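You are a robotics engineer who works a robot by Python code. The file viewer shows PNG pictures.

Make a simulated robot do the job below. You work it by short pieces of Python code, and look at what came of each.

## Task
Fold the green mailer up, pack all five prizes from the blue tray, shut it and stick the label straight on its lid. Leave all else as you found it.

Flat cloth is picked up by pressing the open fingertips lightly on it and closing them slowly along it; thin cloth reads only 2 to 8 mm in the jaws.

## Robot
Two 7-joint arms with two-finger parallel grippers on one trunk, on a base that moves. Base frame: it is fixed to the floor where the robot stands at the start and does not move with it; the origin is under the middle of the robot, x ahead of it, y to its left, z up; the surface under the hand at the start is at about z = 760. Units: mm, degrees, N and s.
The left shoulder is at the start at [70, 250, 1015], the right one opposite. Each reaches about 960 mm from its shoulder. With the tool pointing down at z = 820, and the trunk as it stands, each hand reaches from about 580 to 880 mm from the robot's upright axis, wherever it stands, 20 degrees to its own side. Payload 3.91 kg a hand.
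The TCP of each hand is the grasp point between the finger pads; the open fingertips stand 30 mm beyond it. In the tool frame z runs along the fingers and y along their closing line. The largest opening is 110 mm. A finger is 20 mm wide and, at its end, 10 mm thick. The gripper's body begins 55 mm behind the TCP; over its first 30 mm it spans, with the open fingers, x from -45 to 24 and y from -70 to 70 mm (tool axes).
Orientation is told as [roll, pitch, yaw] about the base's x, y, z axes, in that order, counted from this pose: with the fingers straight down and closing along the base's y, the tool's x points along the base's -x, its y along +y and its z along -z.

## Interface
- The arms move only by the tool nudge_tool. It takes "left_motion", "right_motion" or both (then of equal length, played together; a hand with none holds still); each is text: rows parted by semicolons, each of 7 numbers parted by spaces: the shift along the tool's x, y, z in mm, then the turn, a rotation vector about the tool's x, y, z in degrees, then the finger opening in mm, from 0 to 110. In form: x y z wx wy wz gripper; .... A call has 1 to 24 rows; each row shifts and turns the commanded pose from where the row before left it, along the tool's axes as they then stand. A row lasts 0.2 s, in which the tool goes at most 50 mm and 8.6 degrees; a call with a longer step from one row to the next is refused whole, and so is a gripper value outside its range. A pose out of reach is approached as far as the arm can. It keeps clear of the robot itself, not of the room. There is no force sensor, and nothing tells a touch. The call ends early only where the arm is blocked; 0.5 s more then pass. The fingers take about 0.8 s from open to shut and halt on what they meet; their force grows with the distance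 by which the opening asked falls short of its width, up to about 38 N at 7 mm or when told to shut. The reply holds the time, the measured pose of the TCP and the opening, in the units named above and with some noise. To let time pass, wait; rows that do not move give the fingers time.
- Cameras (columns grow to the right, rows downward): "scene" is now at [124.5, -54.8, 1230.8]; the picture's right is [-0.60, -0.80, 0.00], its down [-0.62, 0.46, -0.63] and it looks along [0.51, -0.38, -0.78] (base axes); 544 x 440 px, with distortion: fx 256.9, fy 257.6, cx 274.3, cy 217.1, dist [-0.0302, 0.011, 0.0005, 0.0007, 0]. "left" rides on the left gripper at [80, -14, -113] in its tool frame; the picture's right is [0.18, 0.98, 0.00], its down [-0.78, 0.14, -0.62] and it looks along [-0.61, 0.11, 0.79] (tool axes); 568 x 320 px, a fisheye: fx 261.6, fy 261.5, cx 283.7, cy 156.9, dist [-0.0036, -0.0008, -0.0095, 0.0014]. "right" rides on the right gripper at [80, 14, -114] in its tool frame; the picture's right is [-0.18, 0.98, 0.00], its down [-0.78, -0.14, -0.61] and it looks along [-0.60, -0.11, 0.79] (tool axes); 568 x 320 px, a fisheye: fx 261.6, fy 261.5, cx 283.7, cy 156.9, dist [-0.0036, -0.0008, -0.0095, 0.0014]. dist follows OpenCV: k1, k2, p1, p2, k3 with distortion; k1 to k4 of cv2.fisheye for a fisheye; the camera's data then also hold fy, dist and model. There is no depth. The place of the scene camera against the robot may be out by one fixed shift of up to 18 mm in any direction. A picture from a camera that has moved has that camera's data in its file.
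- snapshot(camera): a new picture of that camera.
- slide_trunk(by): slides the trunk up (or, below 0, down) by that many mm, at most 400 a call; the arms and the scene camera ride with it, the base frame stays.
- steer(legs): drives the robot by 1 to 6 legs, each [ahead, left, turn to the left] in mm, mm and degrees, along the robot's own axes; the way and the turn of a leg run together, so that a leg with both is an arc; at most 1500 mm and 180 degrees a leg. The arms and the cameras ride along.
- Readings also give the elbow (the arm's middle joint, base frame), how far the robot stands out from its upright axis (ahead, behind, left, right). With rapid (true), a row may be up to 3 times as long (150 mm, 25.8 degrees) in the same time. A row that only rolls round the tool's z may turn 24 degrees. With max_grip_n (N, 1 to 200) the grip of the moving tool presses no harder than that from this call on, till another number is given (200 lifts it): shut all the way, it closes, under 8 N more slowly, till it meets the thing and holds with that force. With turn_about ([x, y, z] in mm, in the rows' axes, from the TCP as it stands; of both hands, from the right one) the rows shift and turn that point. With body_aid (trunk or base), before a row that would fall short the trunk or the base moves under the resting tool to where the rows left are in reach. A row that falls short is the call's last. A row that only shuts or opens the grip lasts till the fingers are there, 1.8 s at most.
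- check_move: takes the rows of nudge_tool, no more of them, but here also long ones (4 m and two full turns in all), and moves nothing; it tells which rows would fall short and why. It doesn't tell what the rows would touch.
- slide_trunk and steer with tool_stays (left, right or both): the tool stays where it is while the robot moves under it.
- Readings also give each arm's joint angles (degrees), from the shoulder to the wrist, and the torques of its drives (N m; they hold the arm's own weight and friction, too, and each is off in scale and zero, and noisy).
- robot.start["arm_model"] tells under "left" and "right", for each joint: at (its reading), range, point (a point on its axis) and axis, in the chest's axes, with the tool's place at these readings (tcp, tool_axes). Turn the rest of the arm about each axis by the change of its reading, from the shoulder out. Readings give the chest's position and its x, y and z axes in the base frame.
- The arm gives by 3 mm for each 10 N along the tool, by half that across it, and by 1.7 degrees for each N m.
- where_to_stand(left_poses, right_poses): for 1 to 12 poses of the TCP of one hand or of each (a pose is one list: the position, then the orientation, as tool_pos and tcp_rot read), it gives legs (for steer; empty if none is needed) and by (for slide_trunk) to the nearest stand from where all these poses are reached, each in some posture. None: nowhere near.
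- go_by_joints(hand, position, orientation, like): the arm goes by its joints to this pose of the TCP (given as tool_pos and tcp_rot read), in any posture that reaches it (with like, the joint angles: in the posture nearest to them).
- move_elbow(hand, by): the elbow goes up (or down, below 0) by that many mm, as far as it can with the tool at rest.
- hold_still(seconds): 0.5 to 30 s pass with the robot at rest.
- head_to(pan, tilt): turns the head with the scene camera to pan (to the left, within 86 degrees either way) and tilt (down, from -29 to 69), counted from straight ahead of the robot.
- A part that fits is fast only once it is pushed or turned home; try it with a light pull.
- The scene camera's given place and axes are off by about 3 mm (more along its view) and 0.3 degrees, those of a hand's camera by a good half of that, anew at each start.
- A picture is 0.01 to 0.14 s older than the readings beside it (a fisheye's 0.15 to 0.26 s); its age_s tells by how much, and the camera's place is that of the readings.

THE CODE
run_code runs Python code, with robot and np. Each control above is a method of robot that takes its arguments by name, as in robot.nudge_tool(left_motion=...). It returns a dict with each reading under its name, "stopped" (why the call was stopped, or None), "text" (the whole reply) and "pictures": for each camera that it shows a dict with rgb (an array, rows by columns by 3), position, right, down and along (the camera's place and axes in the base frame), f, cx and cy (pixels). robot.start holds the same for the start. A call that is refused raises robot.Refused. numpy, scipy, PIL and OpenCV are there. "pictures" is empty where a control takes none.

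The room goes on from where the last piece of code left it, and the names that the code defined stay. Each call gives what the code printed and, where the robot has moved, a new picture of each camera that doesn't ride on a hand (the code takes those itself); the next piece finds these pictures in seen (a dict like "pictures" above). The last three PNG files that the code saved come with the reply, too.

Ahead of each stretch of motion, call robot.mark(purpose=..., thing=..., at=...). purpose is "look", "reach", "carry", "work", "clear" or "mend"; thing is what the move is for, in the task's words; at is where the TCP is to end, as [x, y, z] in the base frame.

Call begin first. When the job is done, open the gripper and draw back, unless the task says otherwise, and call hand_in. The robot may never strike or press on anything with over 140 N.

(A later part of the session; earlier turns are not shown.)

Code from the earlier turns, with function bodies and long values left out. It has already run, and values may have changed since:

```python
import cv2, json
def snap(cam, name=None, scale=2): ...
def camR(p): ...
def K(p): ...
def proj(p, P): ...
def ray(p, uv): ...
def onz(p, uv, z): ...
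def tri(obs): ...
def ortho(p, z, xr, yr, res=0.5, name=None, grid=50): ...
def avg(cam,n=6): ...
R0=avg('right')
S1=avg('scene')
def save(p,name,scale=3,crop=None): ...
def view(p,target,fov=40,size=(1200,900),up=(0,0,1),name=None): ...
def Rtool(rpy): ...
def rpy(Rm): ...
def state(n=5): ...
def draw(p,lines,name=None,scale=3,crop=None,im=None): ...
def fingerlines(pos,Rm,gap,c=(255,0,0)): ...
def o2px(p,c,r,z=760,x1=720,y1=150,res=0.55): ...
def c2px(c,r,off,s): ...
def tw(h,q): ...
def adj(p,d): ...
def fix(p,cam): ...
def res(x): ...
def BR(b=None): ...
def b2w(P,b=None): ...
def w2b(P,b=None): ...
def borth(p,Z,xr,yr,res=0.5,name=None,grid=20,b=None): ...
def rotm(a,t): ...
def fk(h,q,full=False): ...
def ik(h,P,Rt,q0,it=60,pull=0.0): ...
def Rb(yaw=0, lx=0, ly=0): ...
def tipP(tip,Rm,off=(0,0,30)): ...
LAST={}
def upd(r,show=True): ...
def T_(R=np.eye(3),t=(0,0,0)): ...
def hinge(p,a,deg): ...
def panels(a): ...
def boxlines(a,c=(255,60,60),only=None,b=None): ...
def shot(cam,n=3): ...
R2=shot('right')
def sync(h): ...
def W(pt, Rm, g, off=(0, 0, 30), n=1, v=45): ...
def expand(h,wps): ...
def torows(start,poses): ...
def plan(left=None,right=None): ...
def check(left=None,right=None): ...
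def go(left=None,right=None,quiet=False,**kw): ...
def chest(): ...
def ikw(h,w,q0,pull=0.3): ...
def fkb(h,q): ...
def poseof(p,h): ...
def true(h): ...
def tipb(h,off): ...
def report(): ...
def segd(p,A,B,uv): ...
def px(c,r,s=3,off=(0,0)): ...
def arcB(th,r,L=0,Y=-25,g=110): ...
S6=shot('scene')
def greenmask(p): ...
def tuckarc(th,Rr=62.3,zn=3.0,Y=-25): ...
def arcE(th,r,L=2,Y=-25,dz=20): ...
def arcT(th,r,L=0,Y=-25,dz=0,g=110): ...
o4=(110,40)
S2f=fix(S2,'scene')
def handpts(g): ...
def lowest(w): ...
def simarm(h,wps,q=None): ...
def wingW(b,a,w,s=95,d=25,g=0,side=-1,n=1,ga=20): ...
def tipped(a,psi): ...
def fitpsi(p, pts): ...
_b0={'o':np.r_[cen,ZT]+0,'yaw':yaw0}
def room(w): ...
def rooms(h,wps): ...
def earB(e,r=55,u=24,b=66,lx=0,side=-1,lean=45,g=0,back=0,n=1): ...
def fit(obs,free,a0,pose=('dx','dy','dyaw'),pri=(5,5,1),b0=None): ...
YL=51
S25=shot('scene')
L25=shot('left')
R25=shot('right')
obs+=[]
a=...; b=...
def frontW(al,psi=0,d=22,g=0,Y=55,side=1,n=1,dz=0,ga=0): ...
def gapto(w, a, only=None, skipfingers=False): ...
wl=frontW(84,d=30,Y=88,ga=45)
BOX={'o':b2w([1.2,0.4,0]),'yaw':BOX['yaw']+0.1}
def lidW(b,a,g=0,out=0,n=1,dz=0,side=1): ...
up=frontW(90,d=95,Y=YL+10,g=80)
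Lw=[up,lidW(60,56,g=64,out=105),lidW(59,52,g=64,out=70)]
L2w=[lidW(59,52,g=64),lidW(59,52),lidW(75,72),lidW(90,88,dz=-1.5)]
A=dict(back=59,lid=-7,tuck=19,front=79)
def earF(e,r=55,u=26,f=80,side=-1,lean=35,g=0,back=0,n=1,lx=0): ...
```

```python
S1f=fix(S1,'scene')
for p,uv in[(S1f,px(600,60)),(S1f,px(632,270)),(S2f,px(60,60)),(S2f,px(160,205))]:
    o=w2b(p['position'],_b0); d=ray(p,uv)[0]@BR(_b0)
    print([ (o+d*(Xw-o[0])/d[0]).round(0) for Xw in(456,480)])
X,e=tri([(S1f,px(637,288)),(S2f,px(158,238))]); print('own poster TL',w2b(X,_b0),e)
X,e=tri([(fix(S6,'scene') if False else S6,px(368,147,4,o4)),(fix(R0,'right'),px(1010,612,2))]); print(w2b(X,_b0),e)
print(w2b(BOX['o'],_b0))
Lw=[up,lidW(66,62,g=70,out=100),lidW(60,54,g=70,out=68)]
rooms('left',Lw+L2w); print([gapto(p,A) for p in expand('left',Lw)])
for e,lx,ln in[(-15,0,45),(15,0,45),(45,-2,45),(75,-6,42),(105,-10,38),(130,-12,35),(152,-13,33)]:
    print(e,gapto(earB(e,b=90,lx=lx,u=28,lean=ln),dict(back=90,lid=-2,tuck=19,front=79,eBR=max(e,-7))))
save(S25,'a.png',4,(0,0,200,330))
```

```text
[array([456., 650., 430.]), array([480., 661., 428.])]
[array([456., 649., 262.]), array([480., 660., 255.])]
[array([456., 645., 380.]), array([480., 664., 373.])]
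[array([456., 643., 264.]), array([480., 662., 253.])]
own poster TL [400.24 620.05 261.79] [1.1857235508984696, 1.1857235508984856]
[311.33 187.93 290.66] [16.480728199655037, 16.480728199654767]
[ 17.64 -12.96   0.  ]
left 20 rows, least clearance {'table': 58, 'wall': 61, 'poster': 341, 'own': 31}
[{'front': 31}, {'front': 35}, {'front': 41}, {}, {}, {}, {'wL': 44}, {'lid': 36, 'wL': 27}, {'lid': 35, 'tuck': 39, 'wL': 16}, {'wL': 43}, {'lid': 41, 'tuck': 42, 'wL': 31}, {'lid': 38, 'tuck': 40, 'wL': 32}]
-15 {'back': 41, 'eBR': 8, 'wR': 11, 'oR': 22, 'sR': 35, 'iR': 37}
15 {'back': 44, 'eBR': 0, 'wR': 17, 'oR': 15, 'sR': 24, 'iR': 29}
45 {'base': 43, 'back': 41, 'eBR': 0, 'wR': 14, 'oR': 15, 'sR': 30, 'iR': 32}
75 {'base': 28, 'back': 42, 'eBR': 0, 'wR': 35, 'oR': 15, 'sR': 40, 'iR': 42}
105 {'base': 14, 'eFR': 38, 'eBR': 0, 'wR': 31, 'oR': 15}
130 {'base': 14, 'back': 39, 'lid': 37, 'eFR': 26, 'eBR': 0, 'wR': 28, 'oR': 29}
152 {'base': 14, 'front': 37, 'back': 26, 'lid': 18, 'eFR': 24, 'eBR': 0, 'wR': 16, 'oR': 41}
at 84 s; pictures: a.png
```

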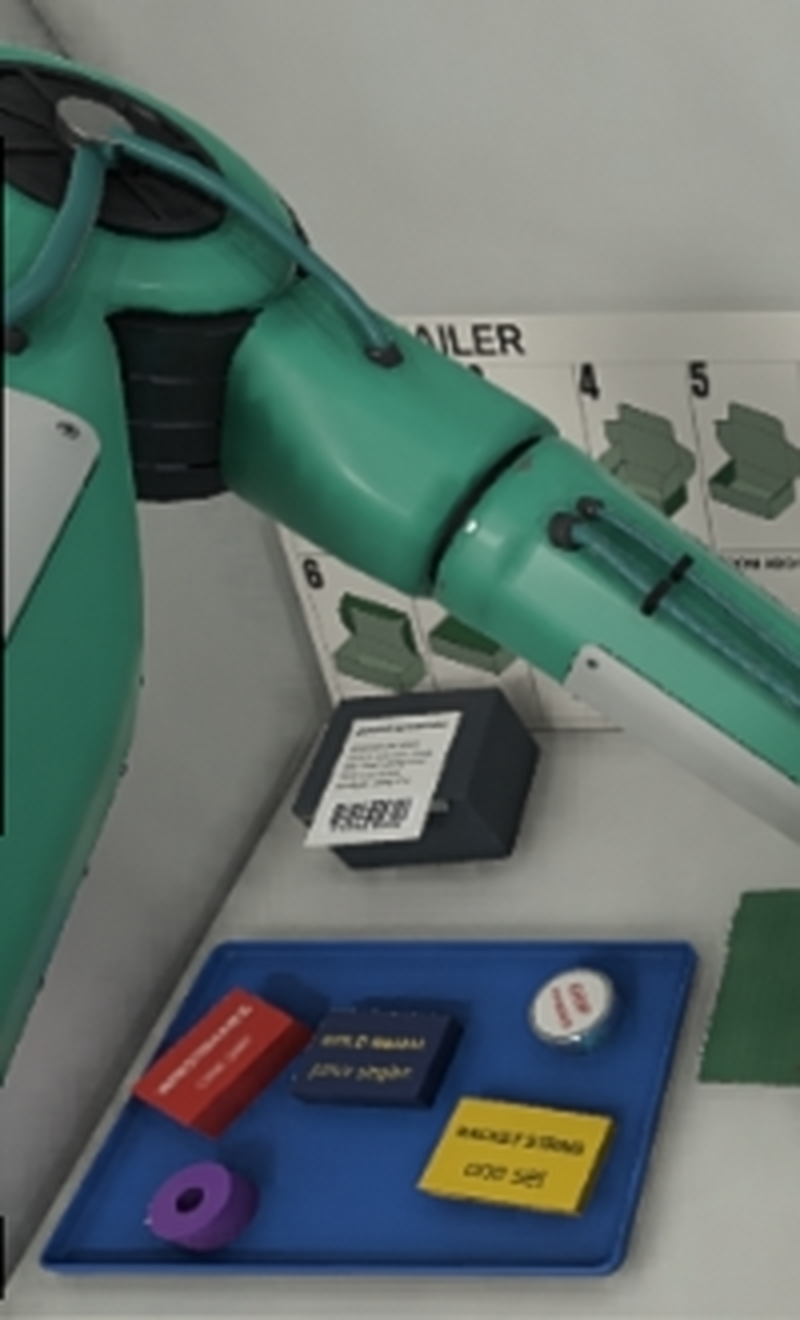

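```python
Rw=[W([122,-222,50],Rb(0,0,-45),0,(0,0,22),n=8)]
rooms('right',Rw); print([gapto(p,A) for p in expand('right',Rw)])
robot.mark(purpose="reach", thing="green mailer (lid corner; back right ear)", at=L2w[0]['P'].round().tolist())
r=go(left=Lw,right=Rw); print(LAST['stands out'])
L26=shot('left'); A=dict(back=60,lid=-7,tuck=19,front=79,eBL=-6,eBR=-6)
_=draw(L26,boxlines(A)+fingerlines(L2w[0]['P'],L2w[0]['R'],64,(0,255,255)),'a.png',3)
```

```text
right 8 rows, least clearance {'table': 39, 'wall': 248, 'poster': 116, 'own': 400}
[{'wR': 31}, {'wR': 40}, {'eBR': 42, 'wR': 44}, {'eBR': 36, 'wR': 37}, {'eBR': 31, 'wR': 35}, {'eBR': 27, 'wR': 39}, {'eBR': 20}, {'eBR': 16}]
t 87.3 rows 12
 left: tip [204.4 142.3 189.5] err [-2.5  0.3  1.2] [-0.2 -0.2 -0.2] rd [-1.   0.7  0.8] gap 70.1 q [ 84.  27. -92.  54. 143. -88. -53.] tau [27.2  0.3  8.2  1.8  0.6 -0.1  0.1] elb [-43. 448. 363.]
 right: tip [ 124.9 -217.    44. ] err [ 2.9 -0.7 -0.4] [ 0.3  0.1 -0.2] rd [-0.6  1.3  0.7] gap 0.0 q [ 54.  56. -68.  88. 114. -62.  15.] tau [17.8  7.8  9.2  3.4  0.7  0.1 -0.1] elb [-206. -539.  268.]
[831. 290. 486. 649.]
at 87 s; pictures: scene, a.png
```

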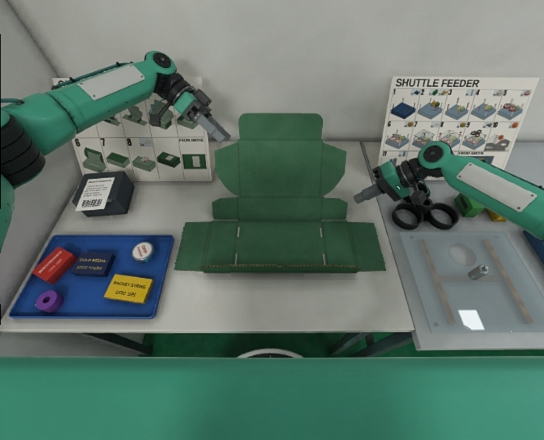

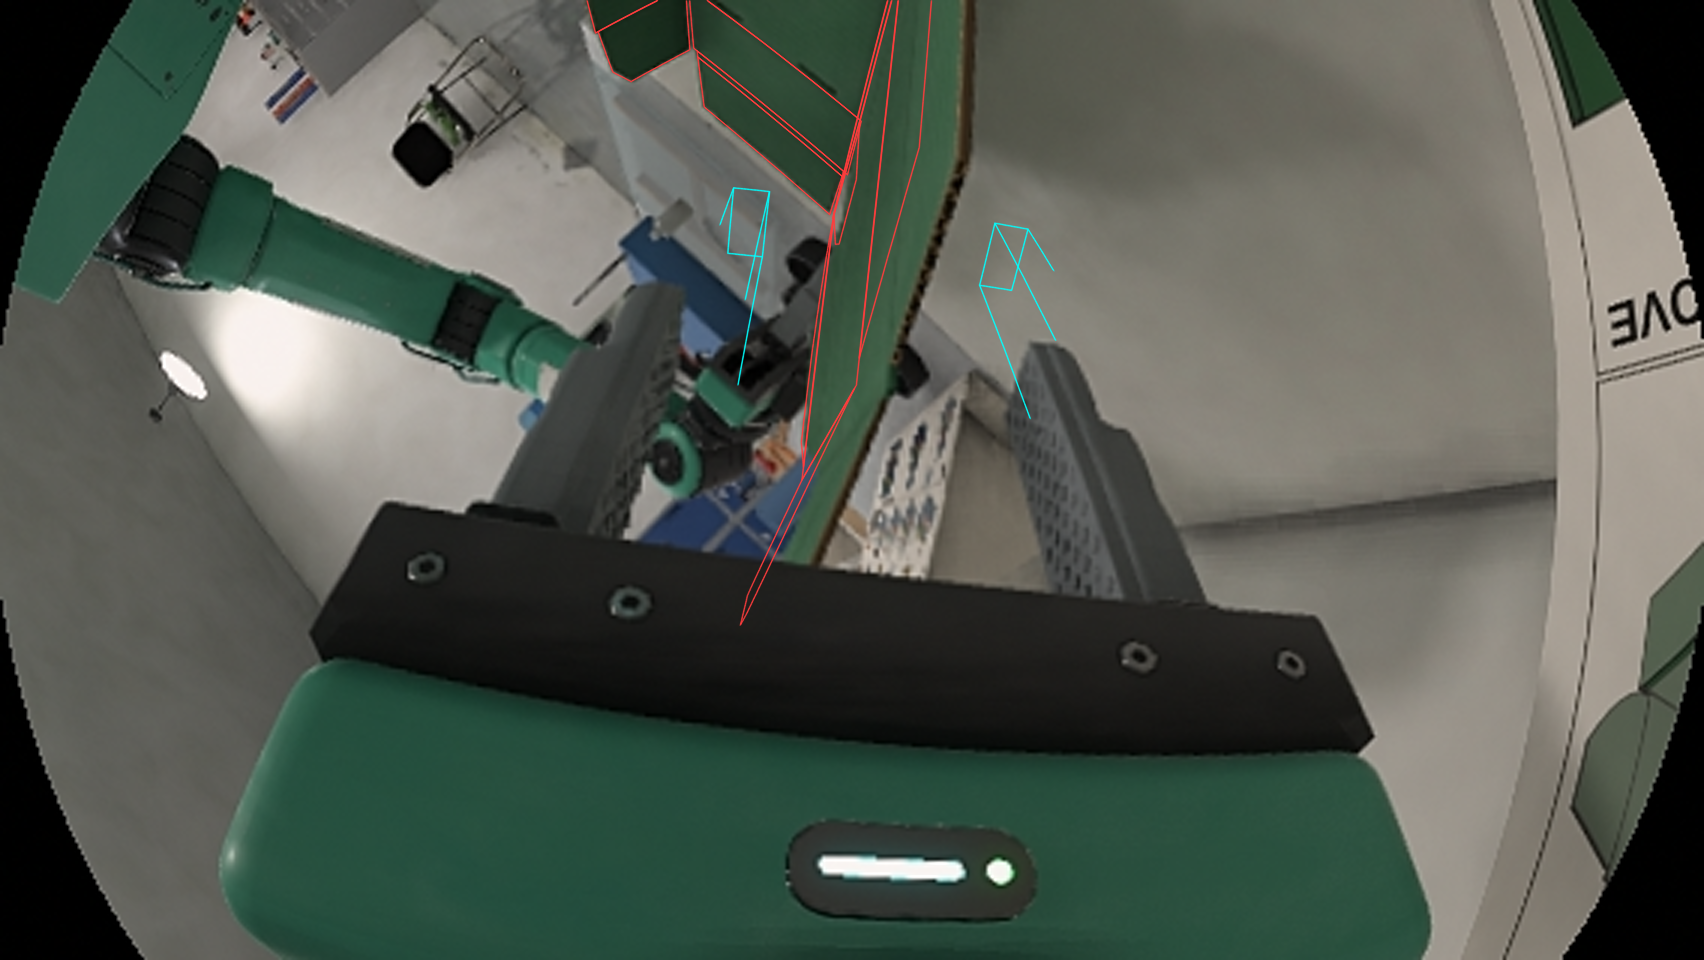

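```python
r=go(left=[lidW(59,51,g=64,n=2),lidW(59,51)],quiet=True); print(LAST['left_finger_gap'])
robot.mark(purpose="work", thing="green mailer (hold the back wall upright)", at=lidW(90,88,dz=-1.5)['P'].round().tolist())
r=go(left=[lidW(75,73,dz=-0.5),lidW(90,90,dz=-1.5,n=3)]); print(LAST['stands out'])
S27=shot('scene'); R27=shot('right'); L27=shot('left'); A=dict(back=90,lid=0,tuck=19,front=79,eBL=-6,eBR=-6,wR=4)
_=draw(S27,boxlines(A),'b.png',4,(110,40,440,340)); _=draw(R27,boxlines(A),'a.png',3); _=draw(L27,boxlines(A),'c.png',2)
```

```text
3.0
t 90.8 rows 6
 left: tip [ 75.8  93.6 179.9] err [-3.1 -0.4  1.7] [-0.   0.2 -0.2] rd [-2.2 -0.2  1.7] gap 3.0 q [ 86.  47. -96. 108. 114. -45. -43.] tau [20.1 -0.5 10.7  2.4  0.4  0.5  0. ] elb [-121.  560.  382.]
 right: tip [ 124.8 -217.4   44.1] err [ 2.8 -1.2 -0.4] [ 0.3  0.1 -0.2] rd [-0.7  0.9  0.7] gap 0.0 q [ 54.  56. -68.  88. 114. -62.  15.] tau [17.9  6.8  9.1  3.1  0.7  0.1 -0. ] elb [-205. -541.  266.]
[650. 290. 605. 649.]
at 91 s; pictures: scene, b.png, a.png, c.png
```

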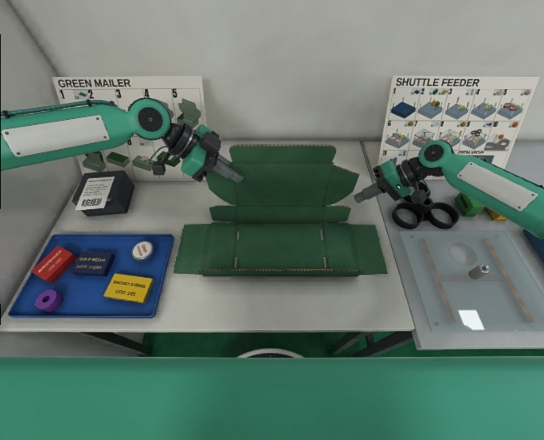

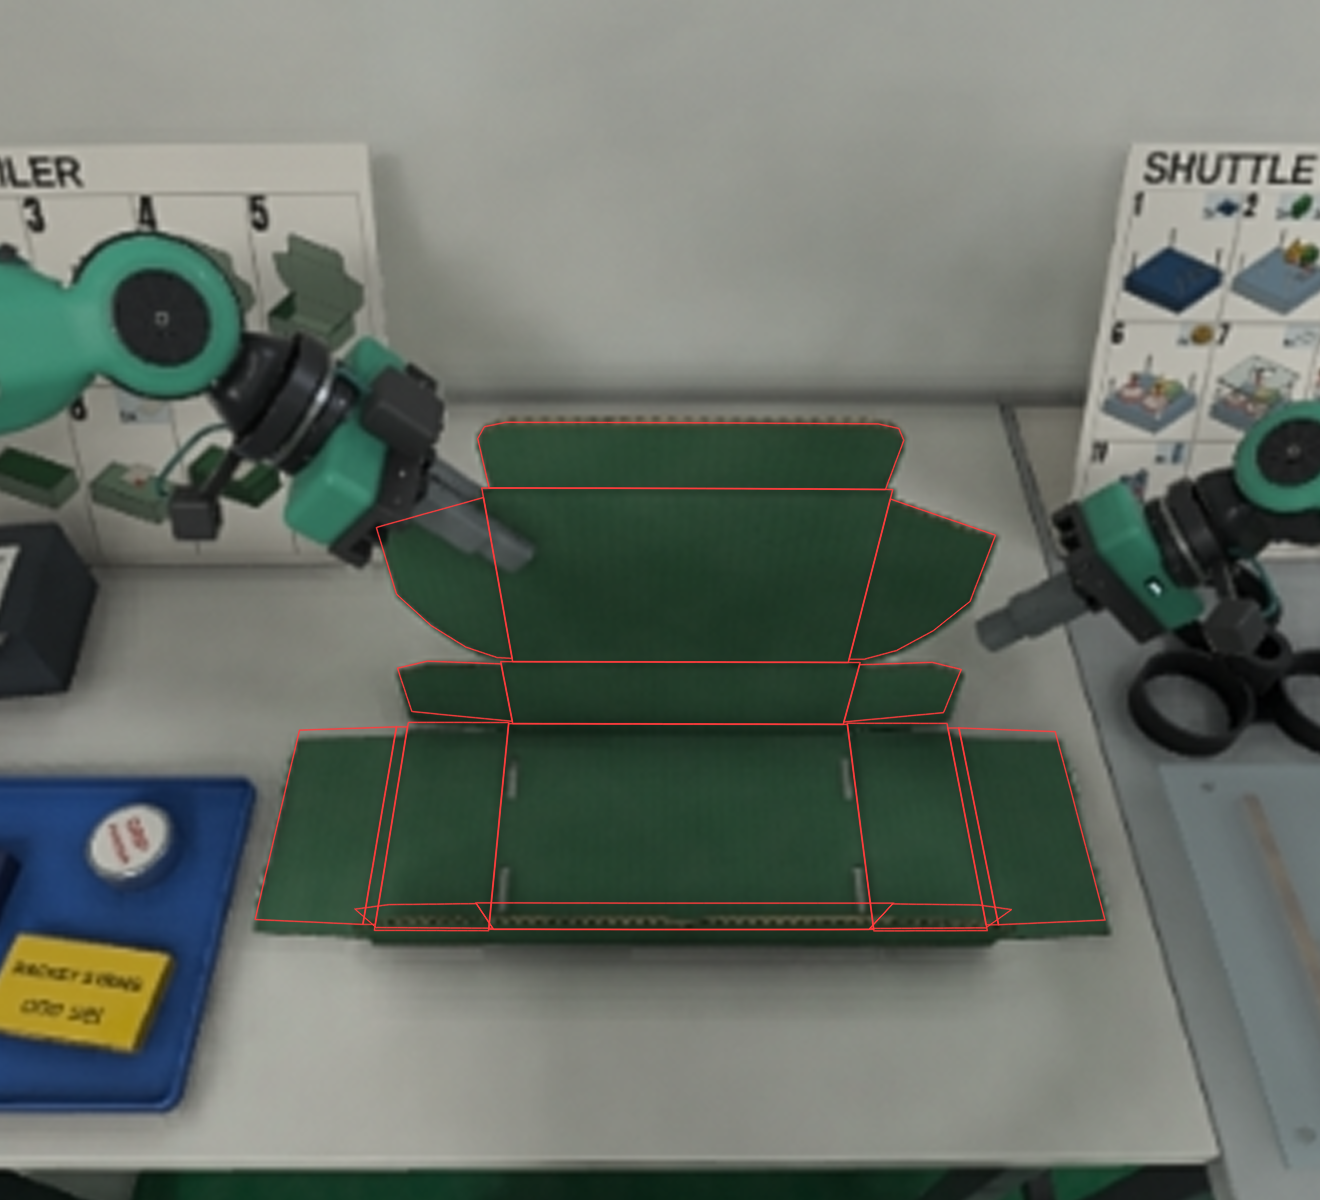

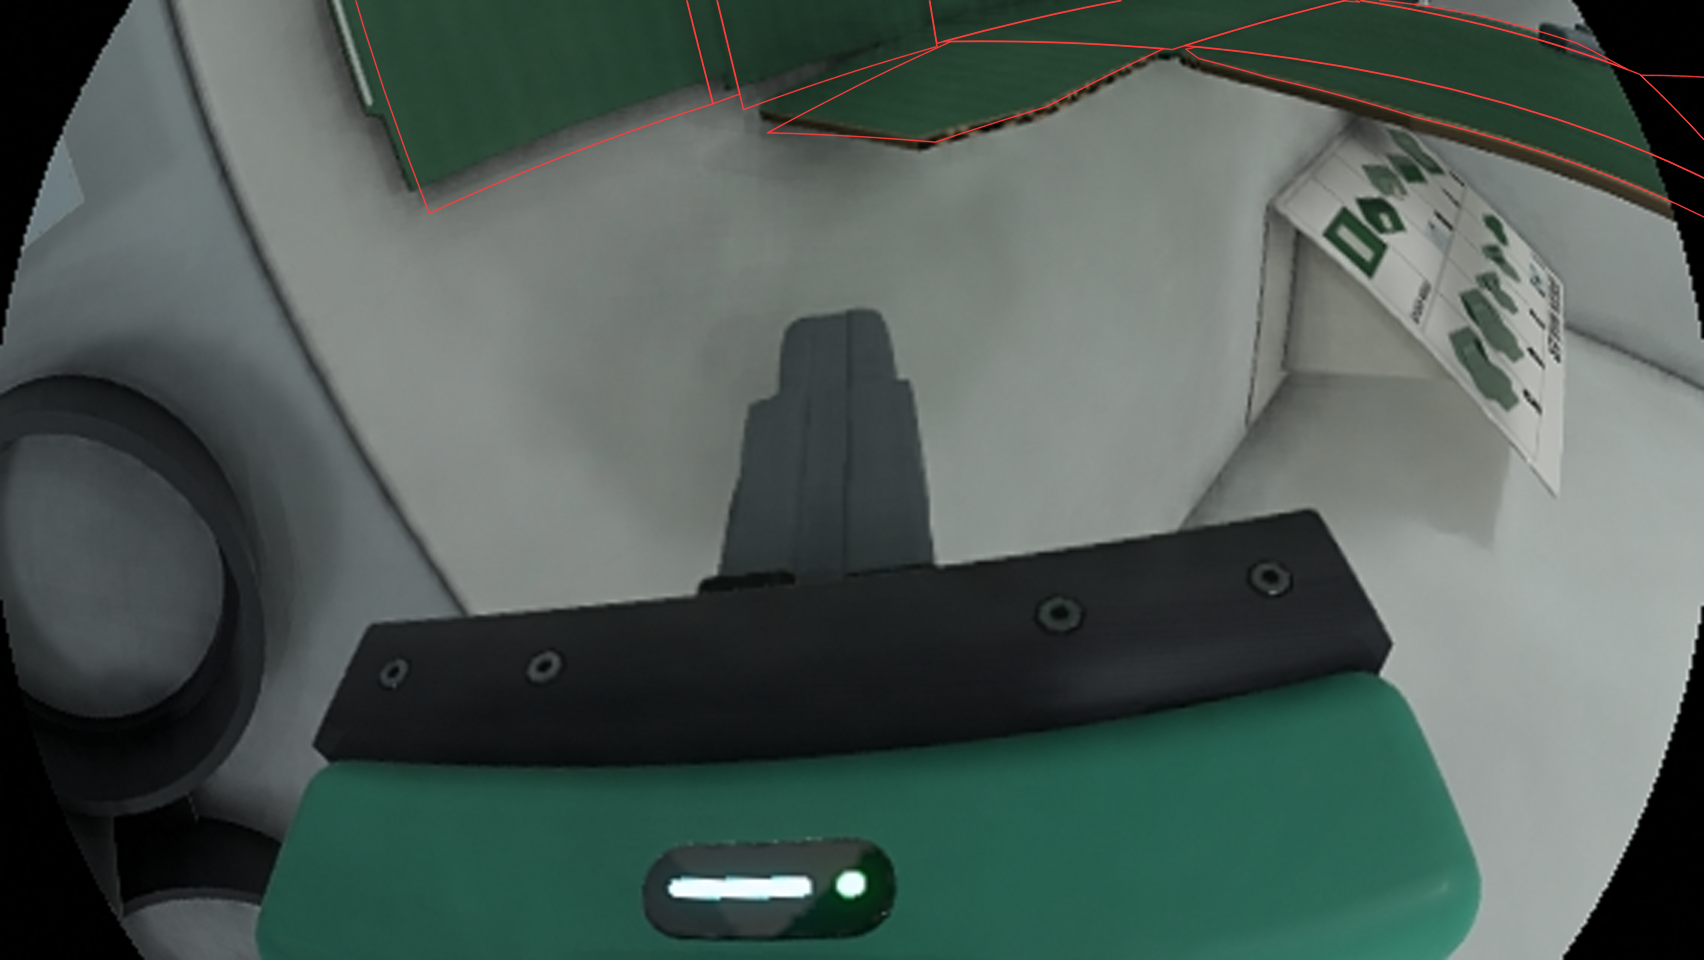

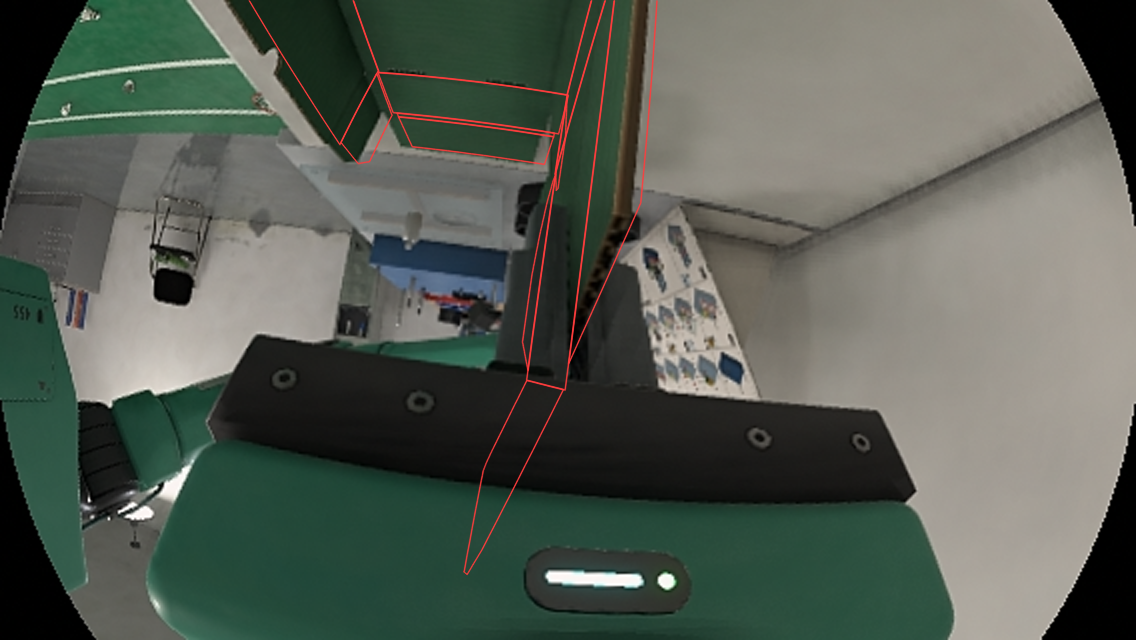

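```python
obs=[(R27,'iR',2,px(412,190)),(R27,'oR',2,px(729,89)),(R27,'eBR',1,px(762,113)),(R27,'eBR',2,px(922,146)),
     (S27,'iR',2,px(1059,741,4,o4)),(S27,'iR',3,px(1110,935,4,o4)),(S27,'iL',2,px(297,740,4,o4)),(S27,'iL',3,px(254,931,4,o4)),(S27,'front',(1,2),px(780,919,4,o4)),(L27,'front',(1,2),px(300,104,2)),(L27,'slot',4,px(387,72,2)),(L27,'slot',7,px(529,87,2))]
a,b=fit(obs,['back','front','eBR'],dict(back=82,lid=8,tuck=19,front=78,eBR=-8,wR=4),pose=('dx','dy','dyaw'),pri=(15,3,1))
l0=lidW(90,90,dz=-4.5)
BOX={'o':b['o'].copy(),'yaw':BOX['yaw']}
Lw=[l0,lidW(90.5,89,dz=-4.5,n=2)]
Rw=[earB(-22,b=90,r=57,u=30,n=3)]
print(w2b(Lw[0]['P']),w2b(Lw[1]['P']))
robot.mark(purpose="reach", thing="green mailer (back right ear)", at=Rw[0]['P'].round().tolist())
r=go(left=Lw,right=Rw,quiet=True)
sw=[earB(e,b=90,lx=lx,u=28,lean=ln) for e,lx,ln in[(0,0,45),(22,0,45),(45,-2,45),(68,-5,43),(90,-8,40),(112,-10,37),(133,-12,35),(153,-13,33)]]
robot.mark(purpose="work", thing="green mailer (fold the back right ear in)", at=sw[-1]['P'].round().tolist())
r=go(right=sw)
S28=shot('scene'); R28=shot('right'); L28=shot('left'); A=dict(back=90,lid=0,tuck=19,front=77,eBL=-6,eBR=150,wR=4)
_=draw(S28,boxlines(A),'b.png',4,(110,40,440,340)); _=draw(R28,boxlines(A),'a.png',3); _=draw(L28,boxlines(A),'c.png',2)
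```

```text
{'back': 83.8, 'front': 76.9, 'eBR': -7.1, 'dx': -8.3, 'dy': -2.1, 'dyaw': 0.4} res [-0.5 -0.8  0.8 -1.6 -2.1  0.4  1.4 -0.1 -0.1 -0.7  0.2 -1.6  0.3  0.4  0.3  0.8  0.3 -0.4  3.1 -0.5  1.7 -0.4]
[ 87.28 117.32 196.41] [ 80.6  115.21 196.39]
t 94.3 rows 8
 left: tip [ 78.5  93.6 177.2] err [-1.8 -0.3  2. ] [-0.1 -0.4 -0.2] rd [0.8 1.7 1.8] gap 3.0 q [ 86.  48. -96. 108. 113. -45. -42.] tau [17.8 -0.   8.   2.7  0.  -0.1  0.1] elb [-115.  566.  380.]
 right: tip [ 46.7 -73.5  21.6] err [ 2.4 -0.9  0.1] [ 0.2 -0.1 -0.1] rd [0.  0.5 0.2] gap 0.0 q [ 52.  50. -78. 116.  63. -49.  68.] tau [15.2  4.8  8.   4.4  0.1  0.6  0. ] elb [-182. -515.  243.]
at 94 s; pictures: scene, b.png, a.png, c.png
```

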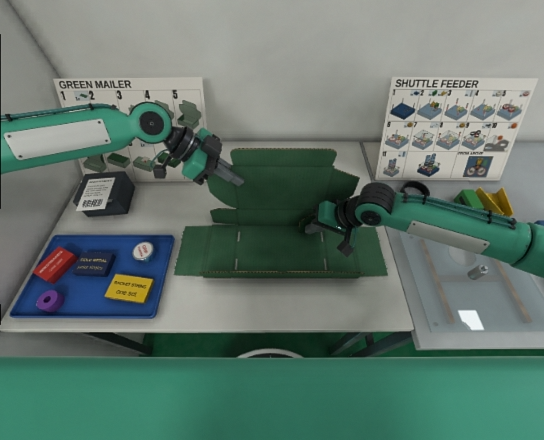

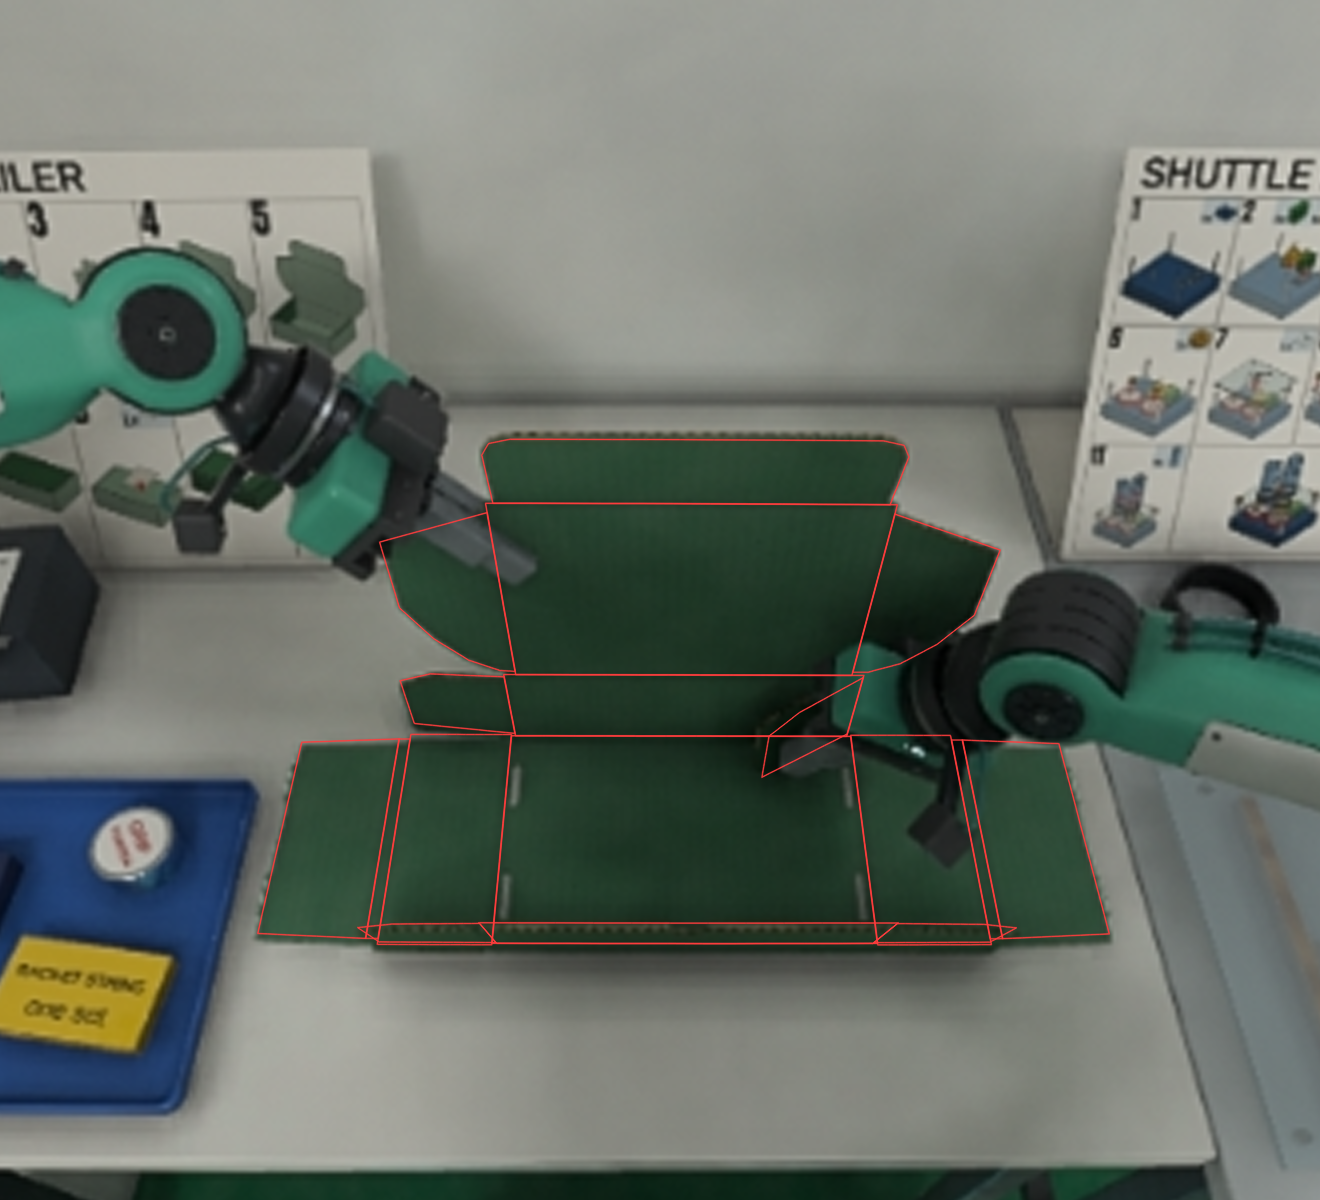

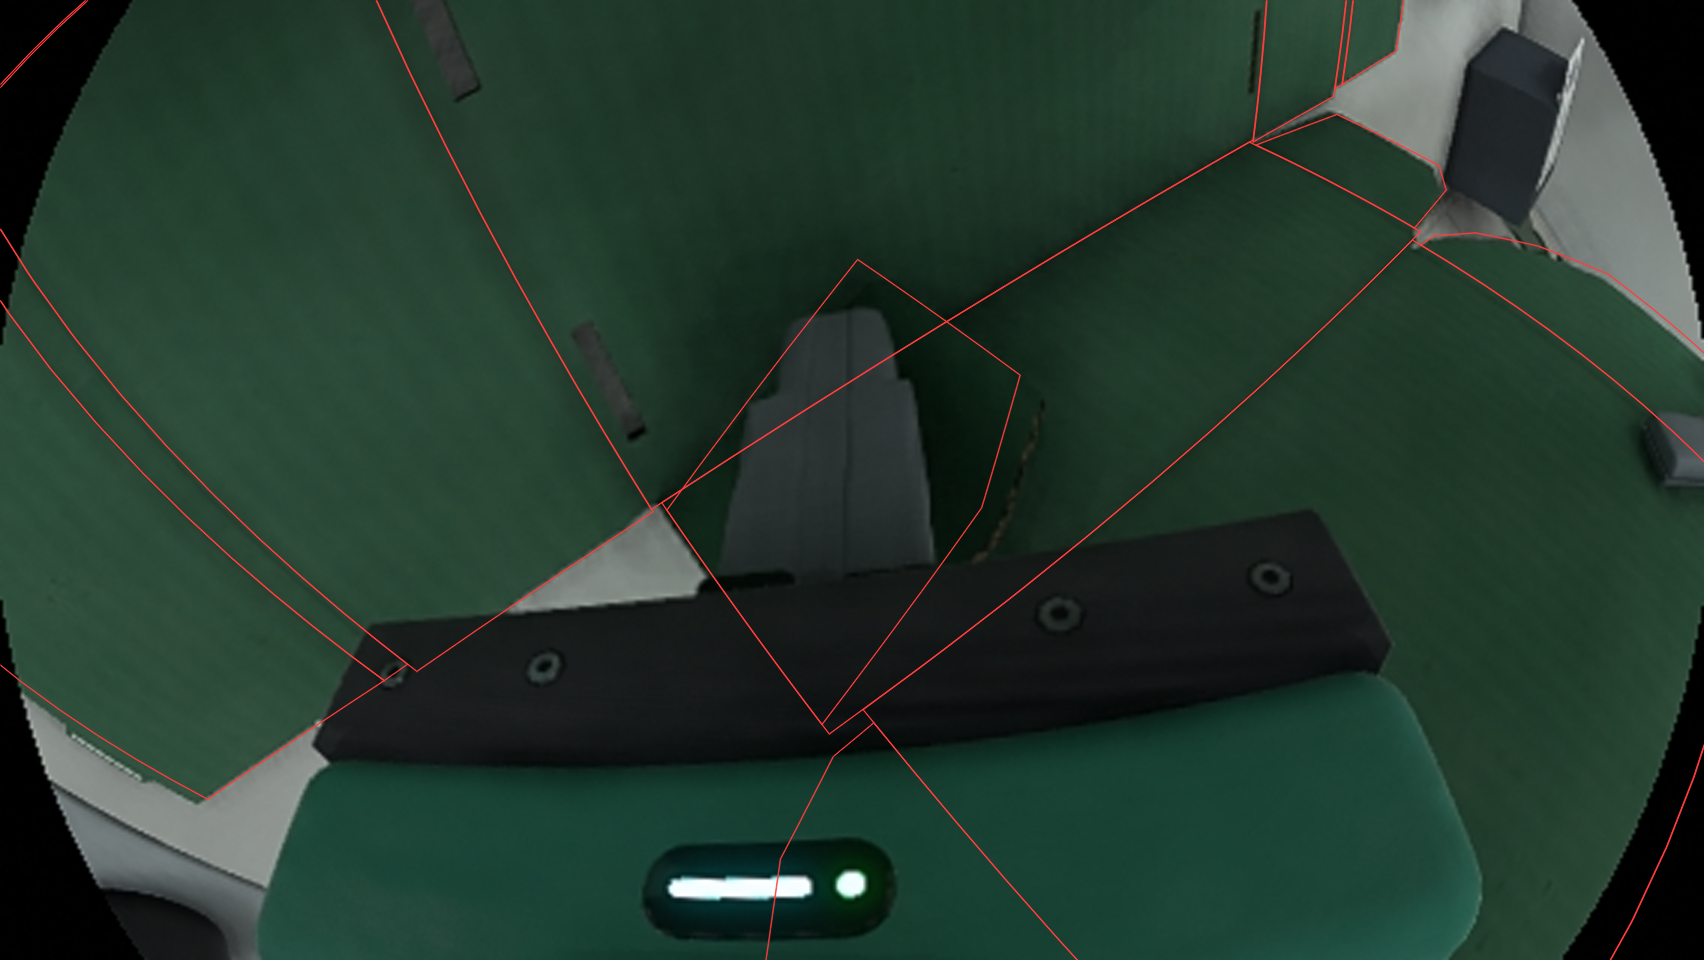

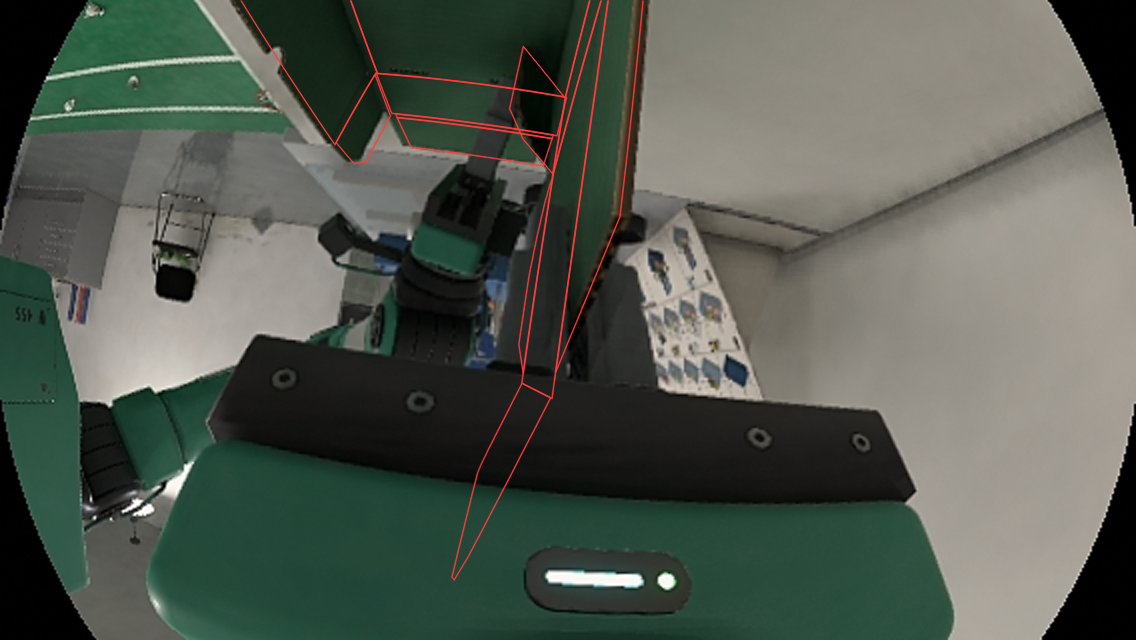

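```python
Rw=[W([18,-125,100],Rb(0,-13,-35),0,(0,0,22)),W([-112,-185,100],Rb(0,-13,-35),0,(0,0,22)),earF(-25,f=77,r=60,u=24,lx=-13)]
sw=[earF(e,f=f,lx=lx,u=19) for e,f,lx in[(0,78,-13),(23,80,-10),(46,80,-8),(69,79,-5),(92,77,-2),(115,76,0),(134,75,0),(148,75,0)]]
rooms('right',Rw+sw); A=dict(back=90,lid=0,tuck=19,front=77,eBL=-6,eBR=80,wR=4); print([gapto(p,A,only=('eFR','front','wR')) for p in expand('right',Rw)]); check(right=Rw+sw)
robot.mark(purpose="reach", thing="green mailer (front right ear)", at=Rw[-1]['P'].round().tolist())
r=go(right=Rw,quiet=True)
S29=shot('scene'); L29=shot('left')
robot.mark(purpose="work", thing="green mailer (fold the front right ear in)", at=sw[-1]['P'].round().tolist())
r=go(right=sw)
S30=shot('scene'); R30=shot('right'); L30=shot('left'); A=dict(back=90,lid=0,tuck=19,front=76,eBL=-6,eBR=80,eFR=148,wR=4)
_=draw(S30,boxlines(A),'b.png',4,(110,40,440,340)); _=draw(R30,boxlines(A),'a.png',3); _=draw(L30,boxlines(A),'c.png',6,(100,0,340,130))
```

```text
right 16 rows, least clearance {'table': 3, 'wall': 395, 'poster': 213, 'own': 289}
[{'wR': 22}, {'wR': 35}, {}, {'eFR': 44}, {'eFR': 22}, {'eFR': 31}, {'eFR': 12}, {'eFR': 26}]
16 rows: every row is in reach
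t 98.4 rows 8
 left: tip [ 79.5  94.5 175.8] err [-0.7  0.5  0.6] [-0.2 -0.2 -0.4] rd [0.5 1.1 1.8] gap 3.0 q [ 86.  47. -96. 108. 114. -45. -42.] tau [16.6 -0.7  7.3  2.  -0.  -0.2  0.2] elb [-112.  562.  382.]
 right: tip [-42.9 -79.4  23.3] err [ 2.1 -3.7  1.1] [-0.  -0.  -0.5] rd [-0.8 -2.9  0.1] gap 0.0 q [ 53.  56. -82. 123.  76. -50.  62.] tau [13.1  5.3  7.5  4.8  0.4  0.6 -0.1] elb [-203. -535.  263.]
at 98 s; pictures: scene, b.png, a.png, c.png
```

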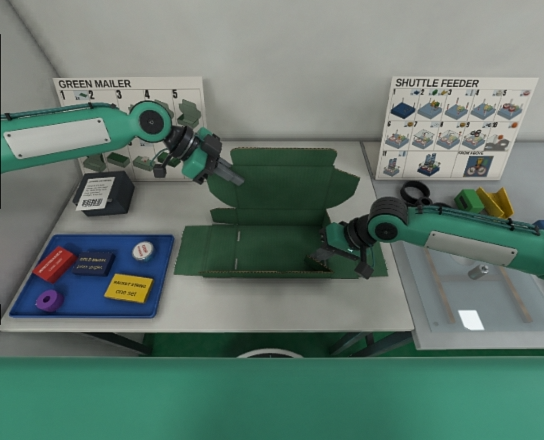

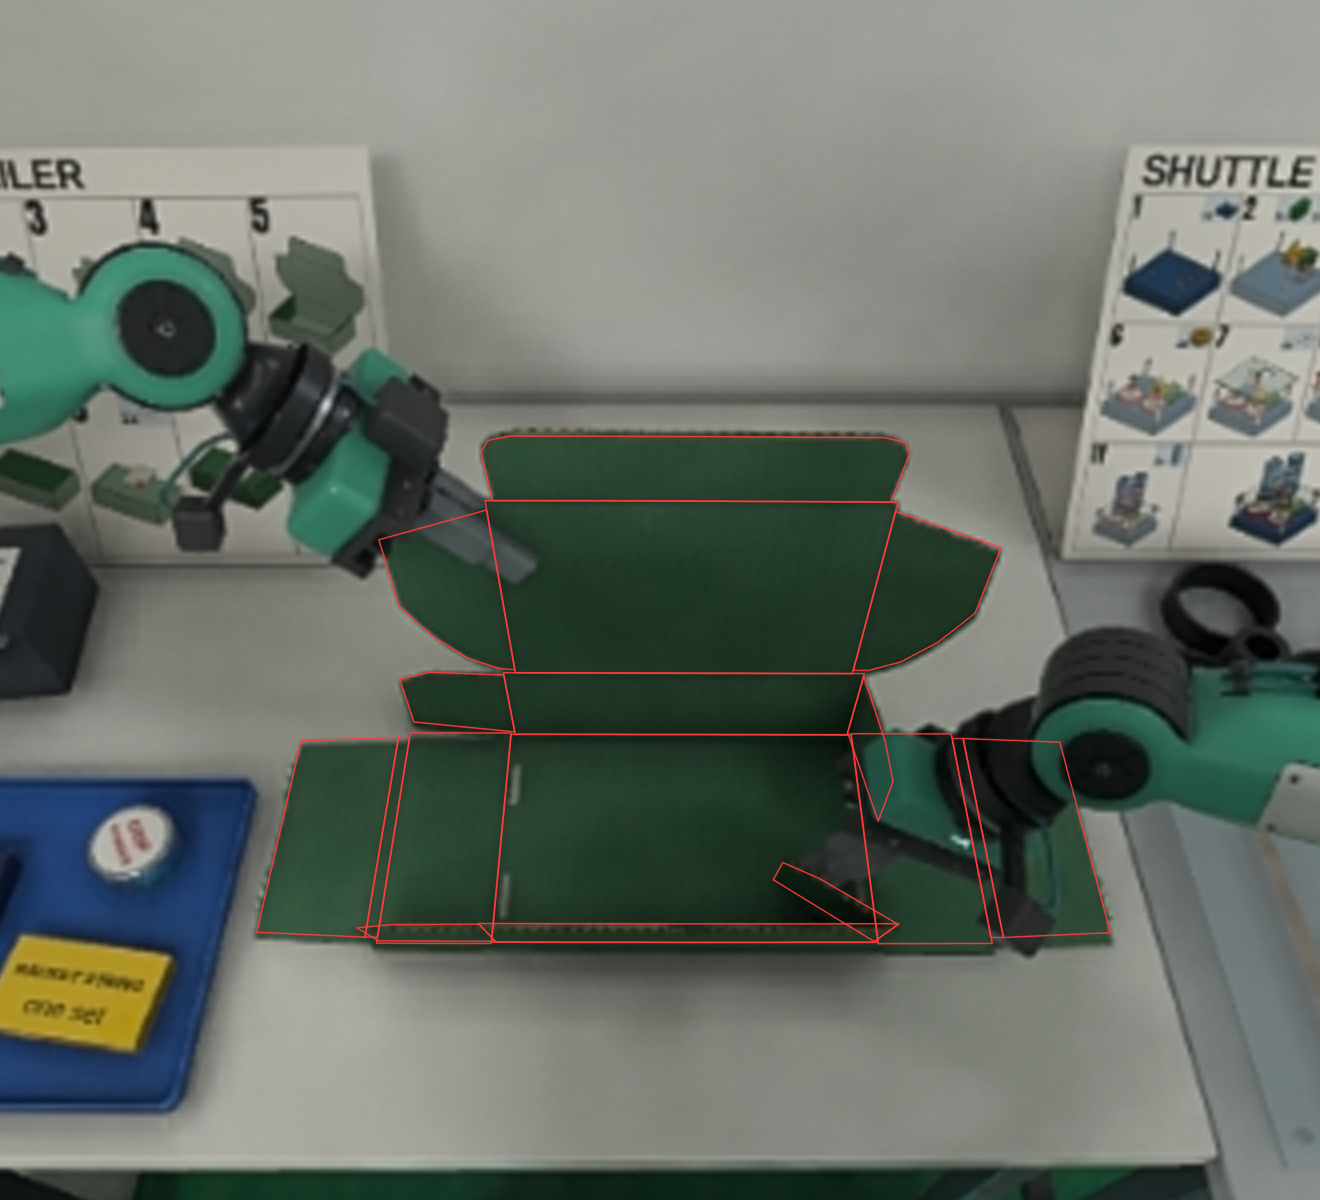

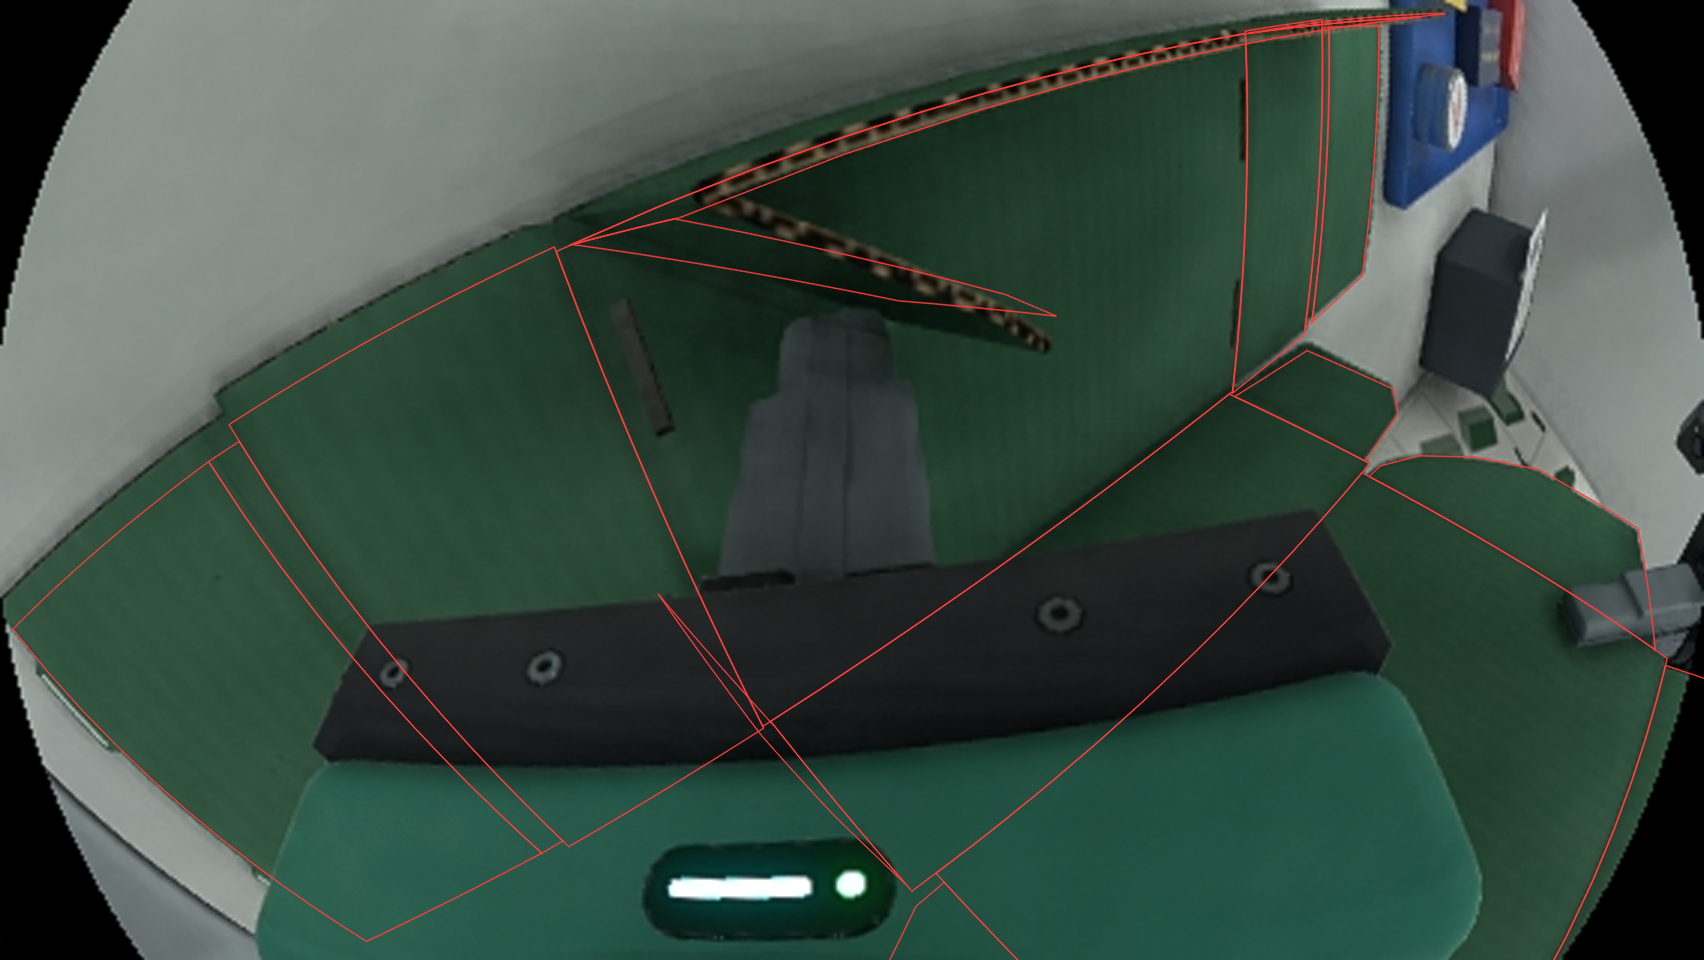

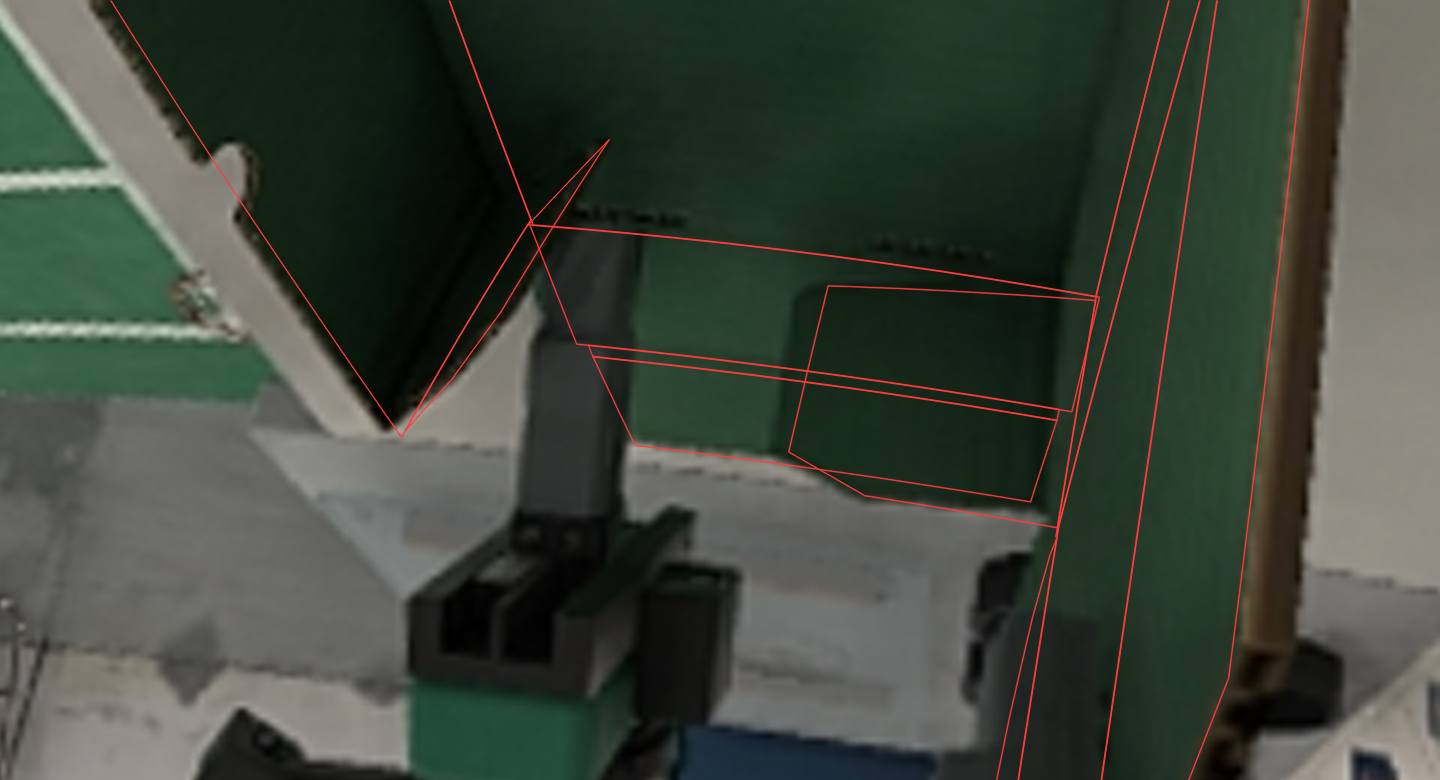

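```python
def tipL(rho,dy,dx=0,dz=-4.5,b=90.5,a=89):
    w=lidW(b,a,dz=dz); T=hinge((0,197,-2),(1,0,0),-rho); P=T[:3,:3]@w2b(w['P'])+T[:3,3]+[dx,dy,0]
    return dict(w,P=b2w(P),R=BR()@T[:3,:3]@BR().T@w['R'])
Rw=[W([-25,-135,100],Rb(0,0,-35),0,(0,0,22)),W([-5,-330,105],Rb(0,0,-48),0,(0,0,30)),W([-5,-345,55],Rb(0,0,-52),0,(0,0,30),n=2)]
Lw=[dict(tipL(0,0),n=4),dict(tipL(10,-38,dz=-2),n=5)]
rooms('right',Rw); rooms('left',Lw); print(simarm('left',Lw)[-1]); check(left=Lw,right=Rw)
for uv in[px(1197,695),px(1293,995)]: print(w2b(onz(S2f,uv,760)),w2b(onz(S2f,uv,775)))
X,e=tri([(S2f,px(1197,695)),(R2,px(1012,200))]); print('plate corner',w2b(X),e)
X,e=tri([(S2f,px(1451,805)),(R2,px(715,45))]); print('pin top',w2b(X),e)
```

```text
right 10 rows, least clearance {'table': 42, 'wall': 406, 'poster': 238, 'own': 308}
left 9 rows, least clearance {'table': 170, 'wall': 302, 'poster': 390, 'own': 193}
(8, array([ 80.,  49., -90., 108., 122., -42., -51.]), np.float64(0.0), array([-125.,  574.,  355.]), 181)
10 rows: every row is in reach
[[  53.97 -341.98   -2.51]] [[  44.69 -333.28   12.49]]
[[-213.8  -341.7    -2.51]] [[-216.63 -333.     12.49]]
plate corner [  42.64 -330.2    17.85] [1.1159352425989686, 1.1159352425990217]
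pin top [ -87.63 -479.16   62.76] [0.3727995766968075, 0.372799576696968]
at 98 s; pictures: scene
```

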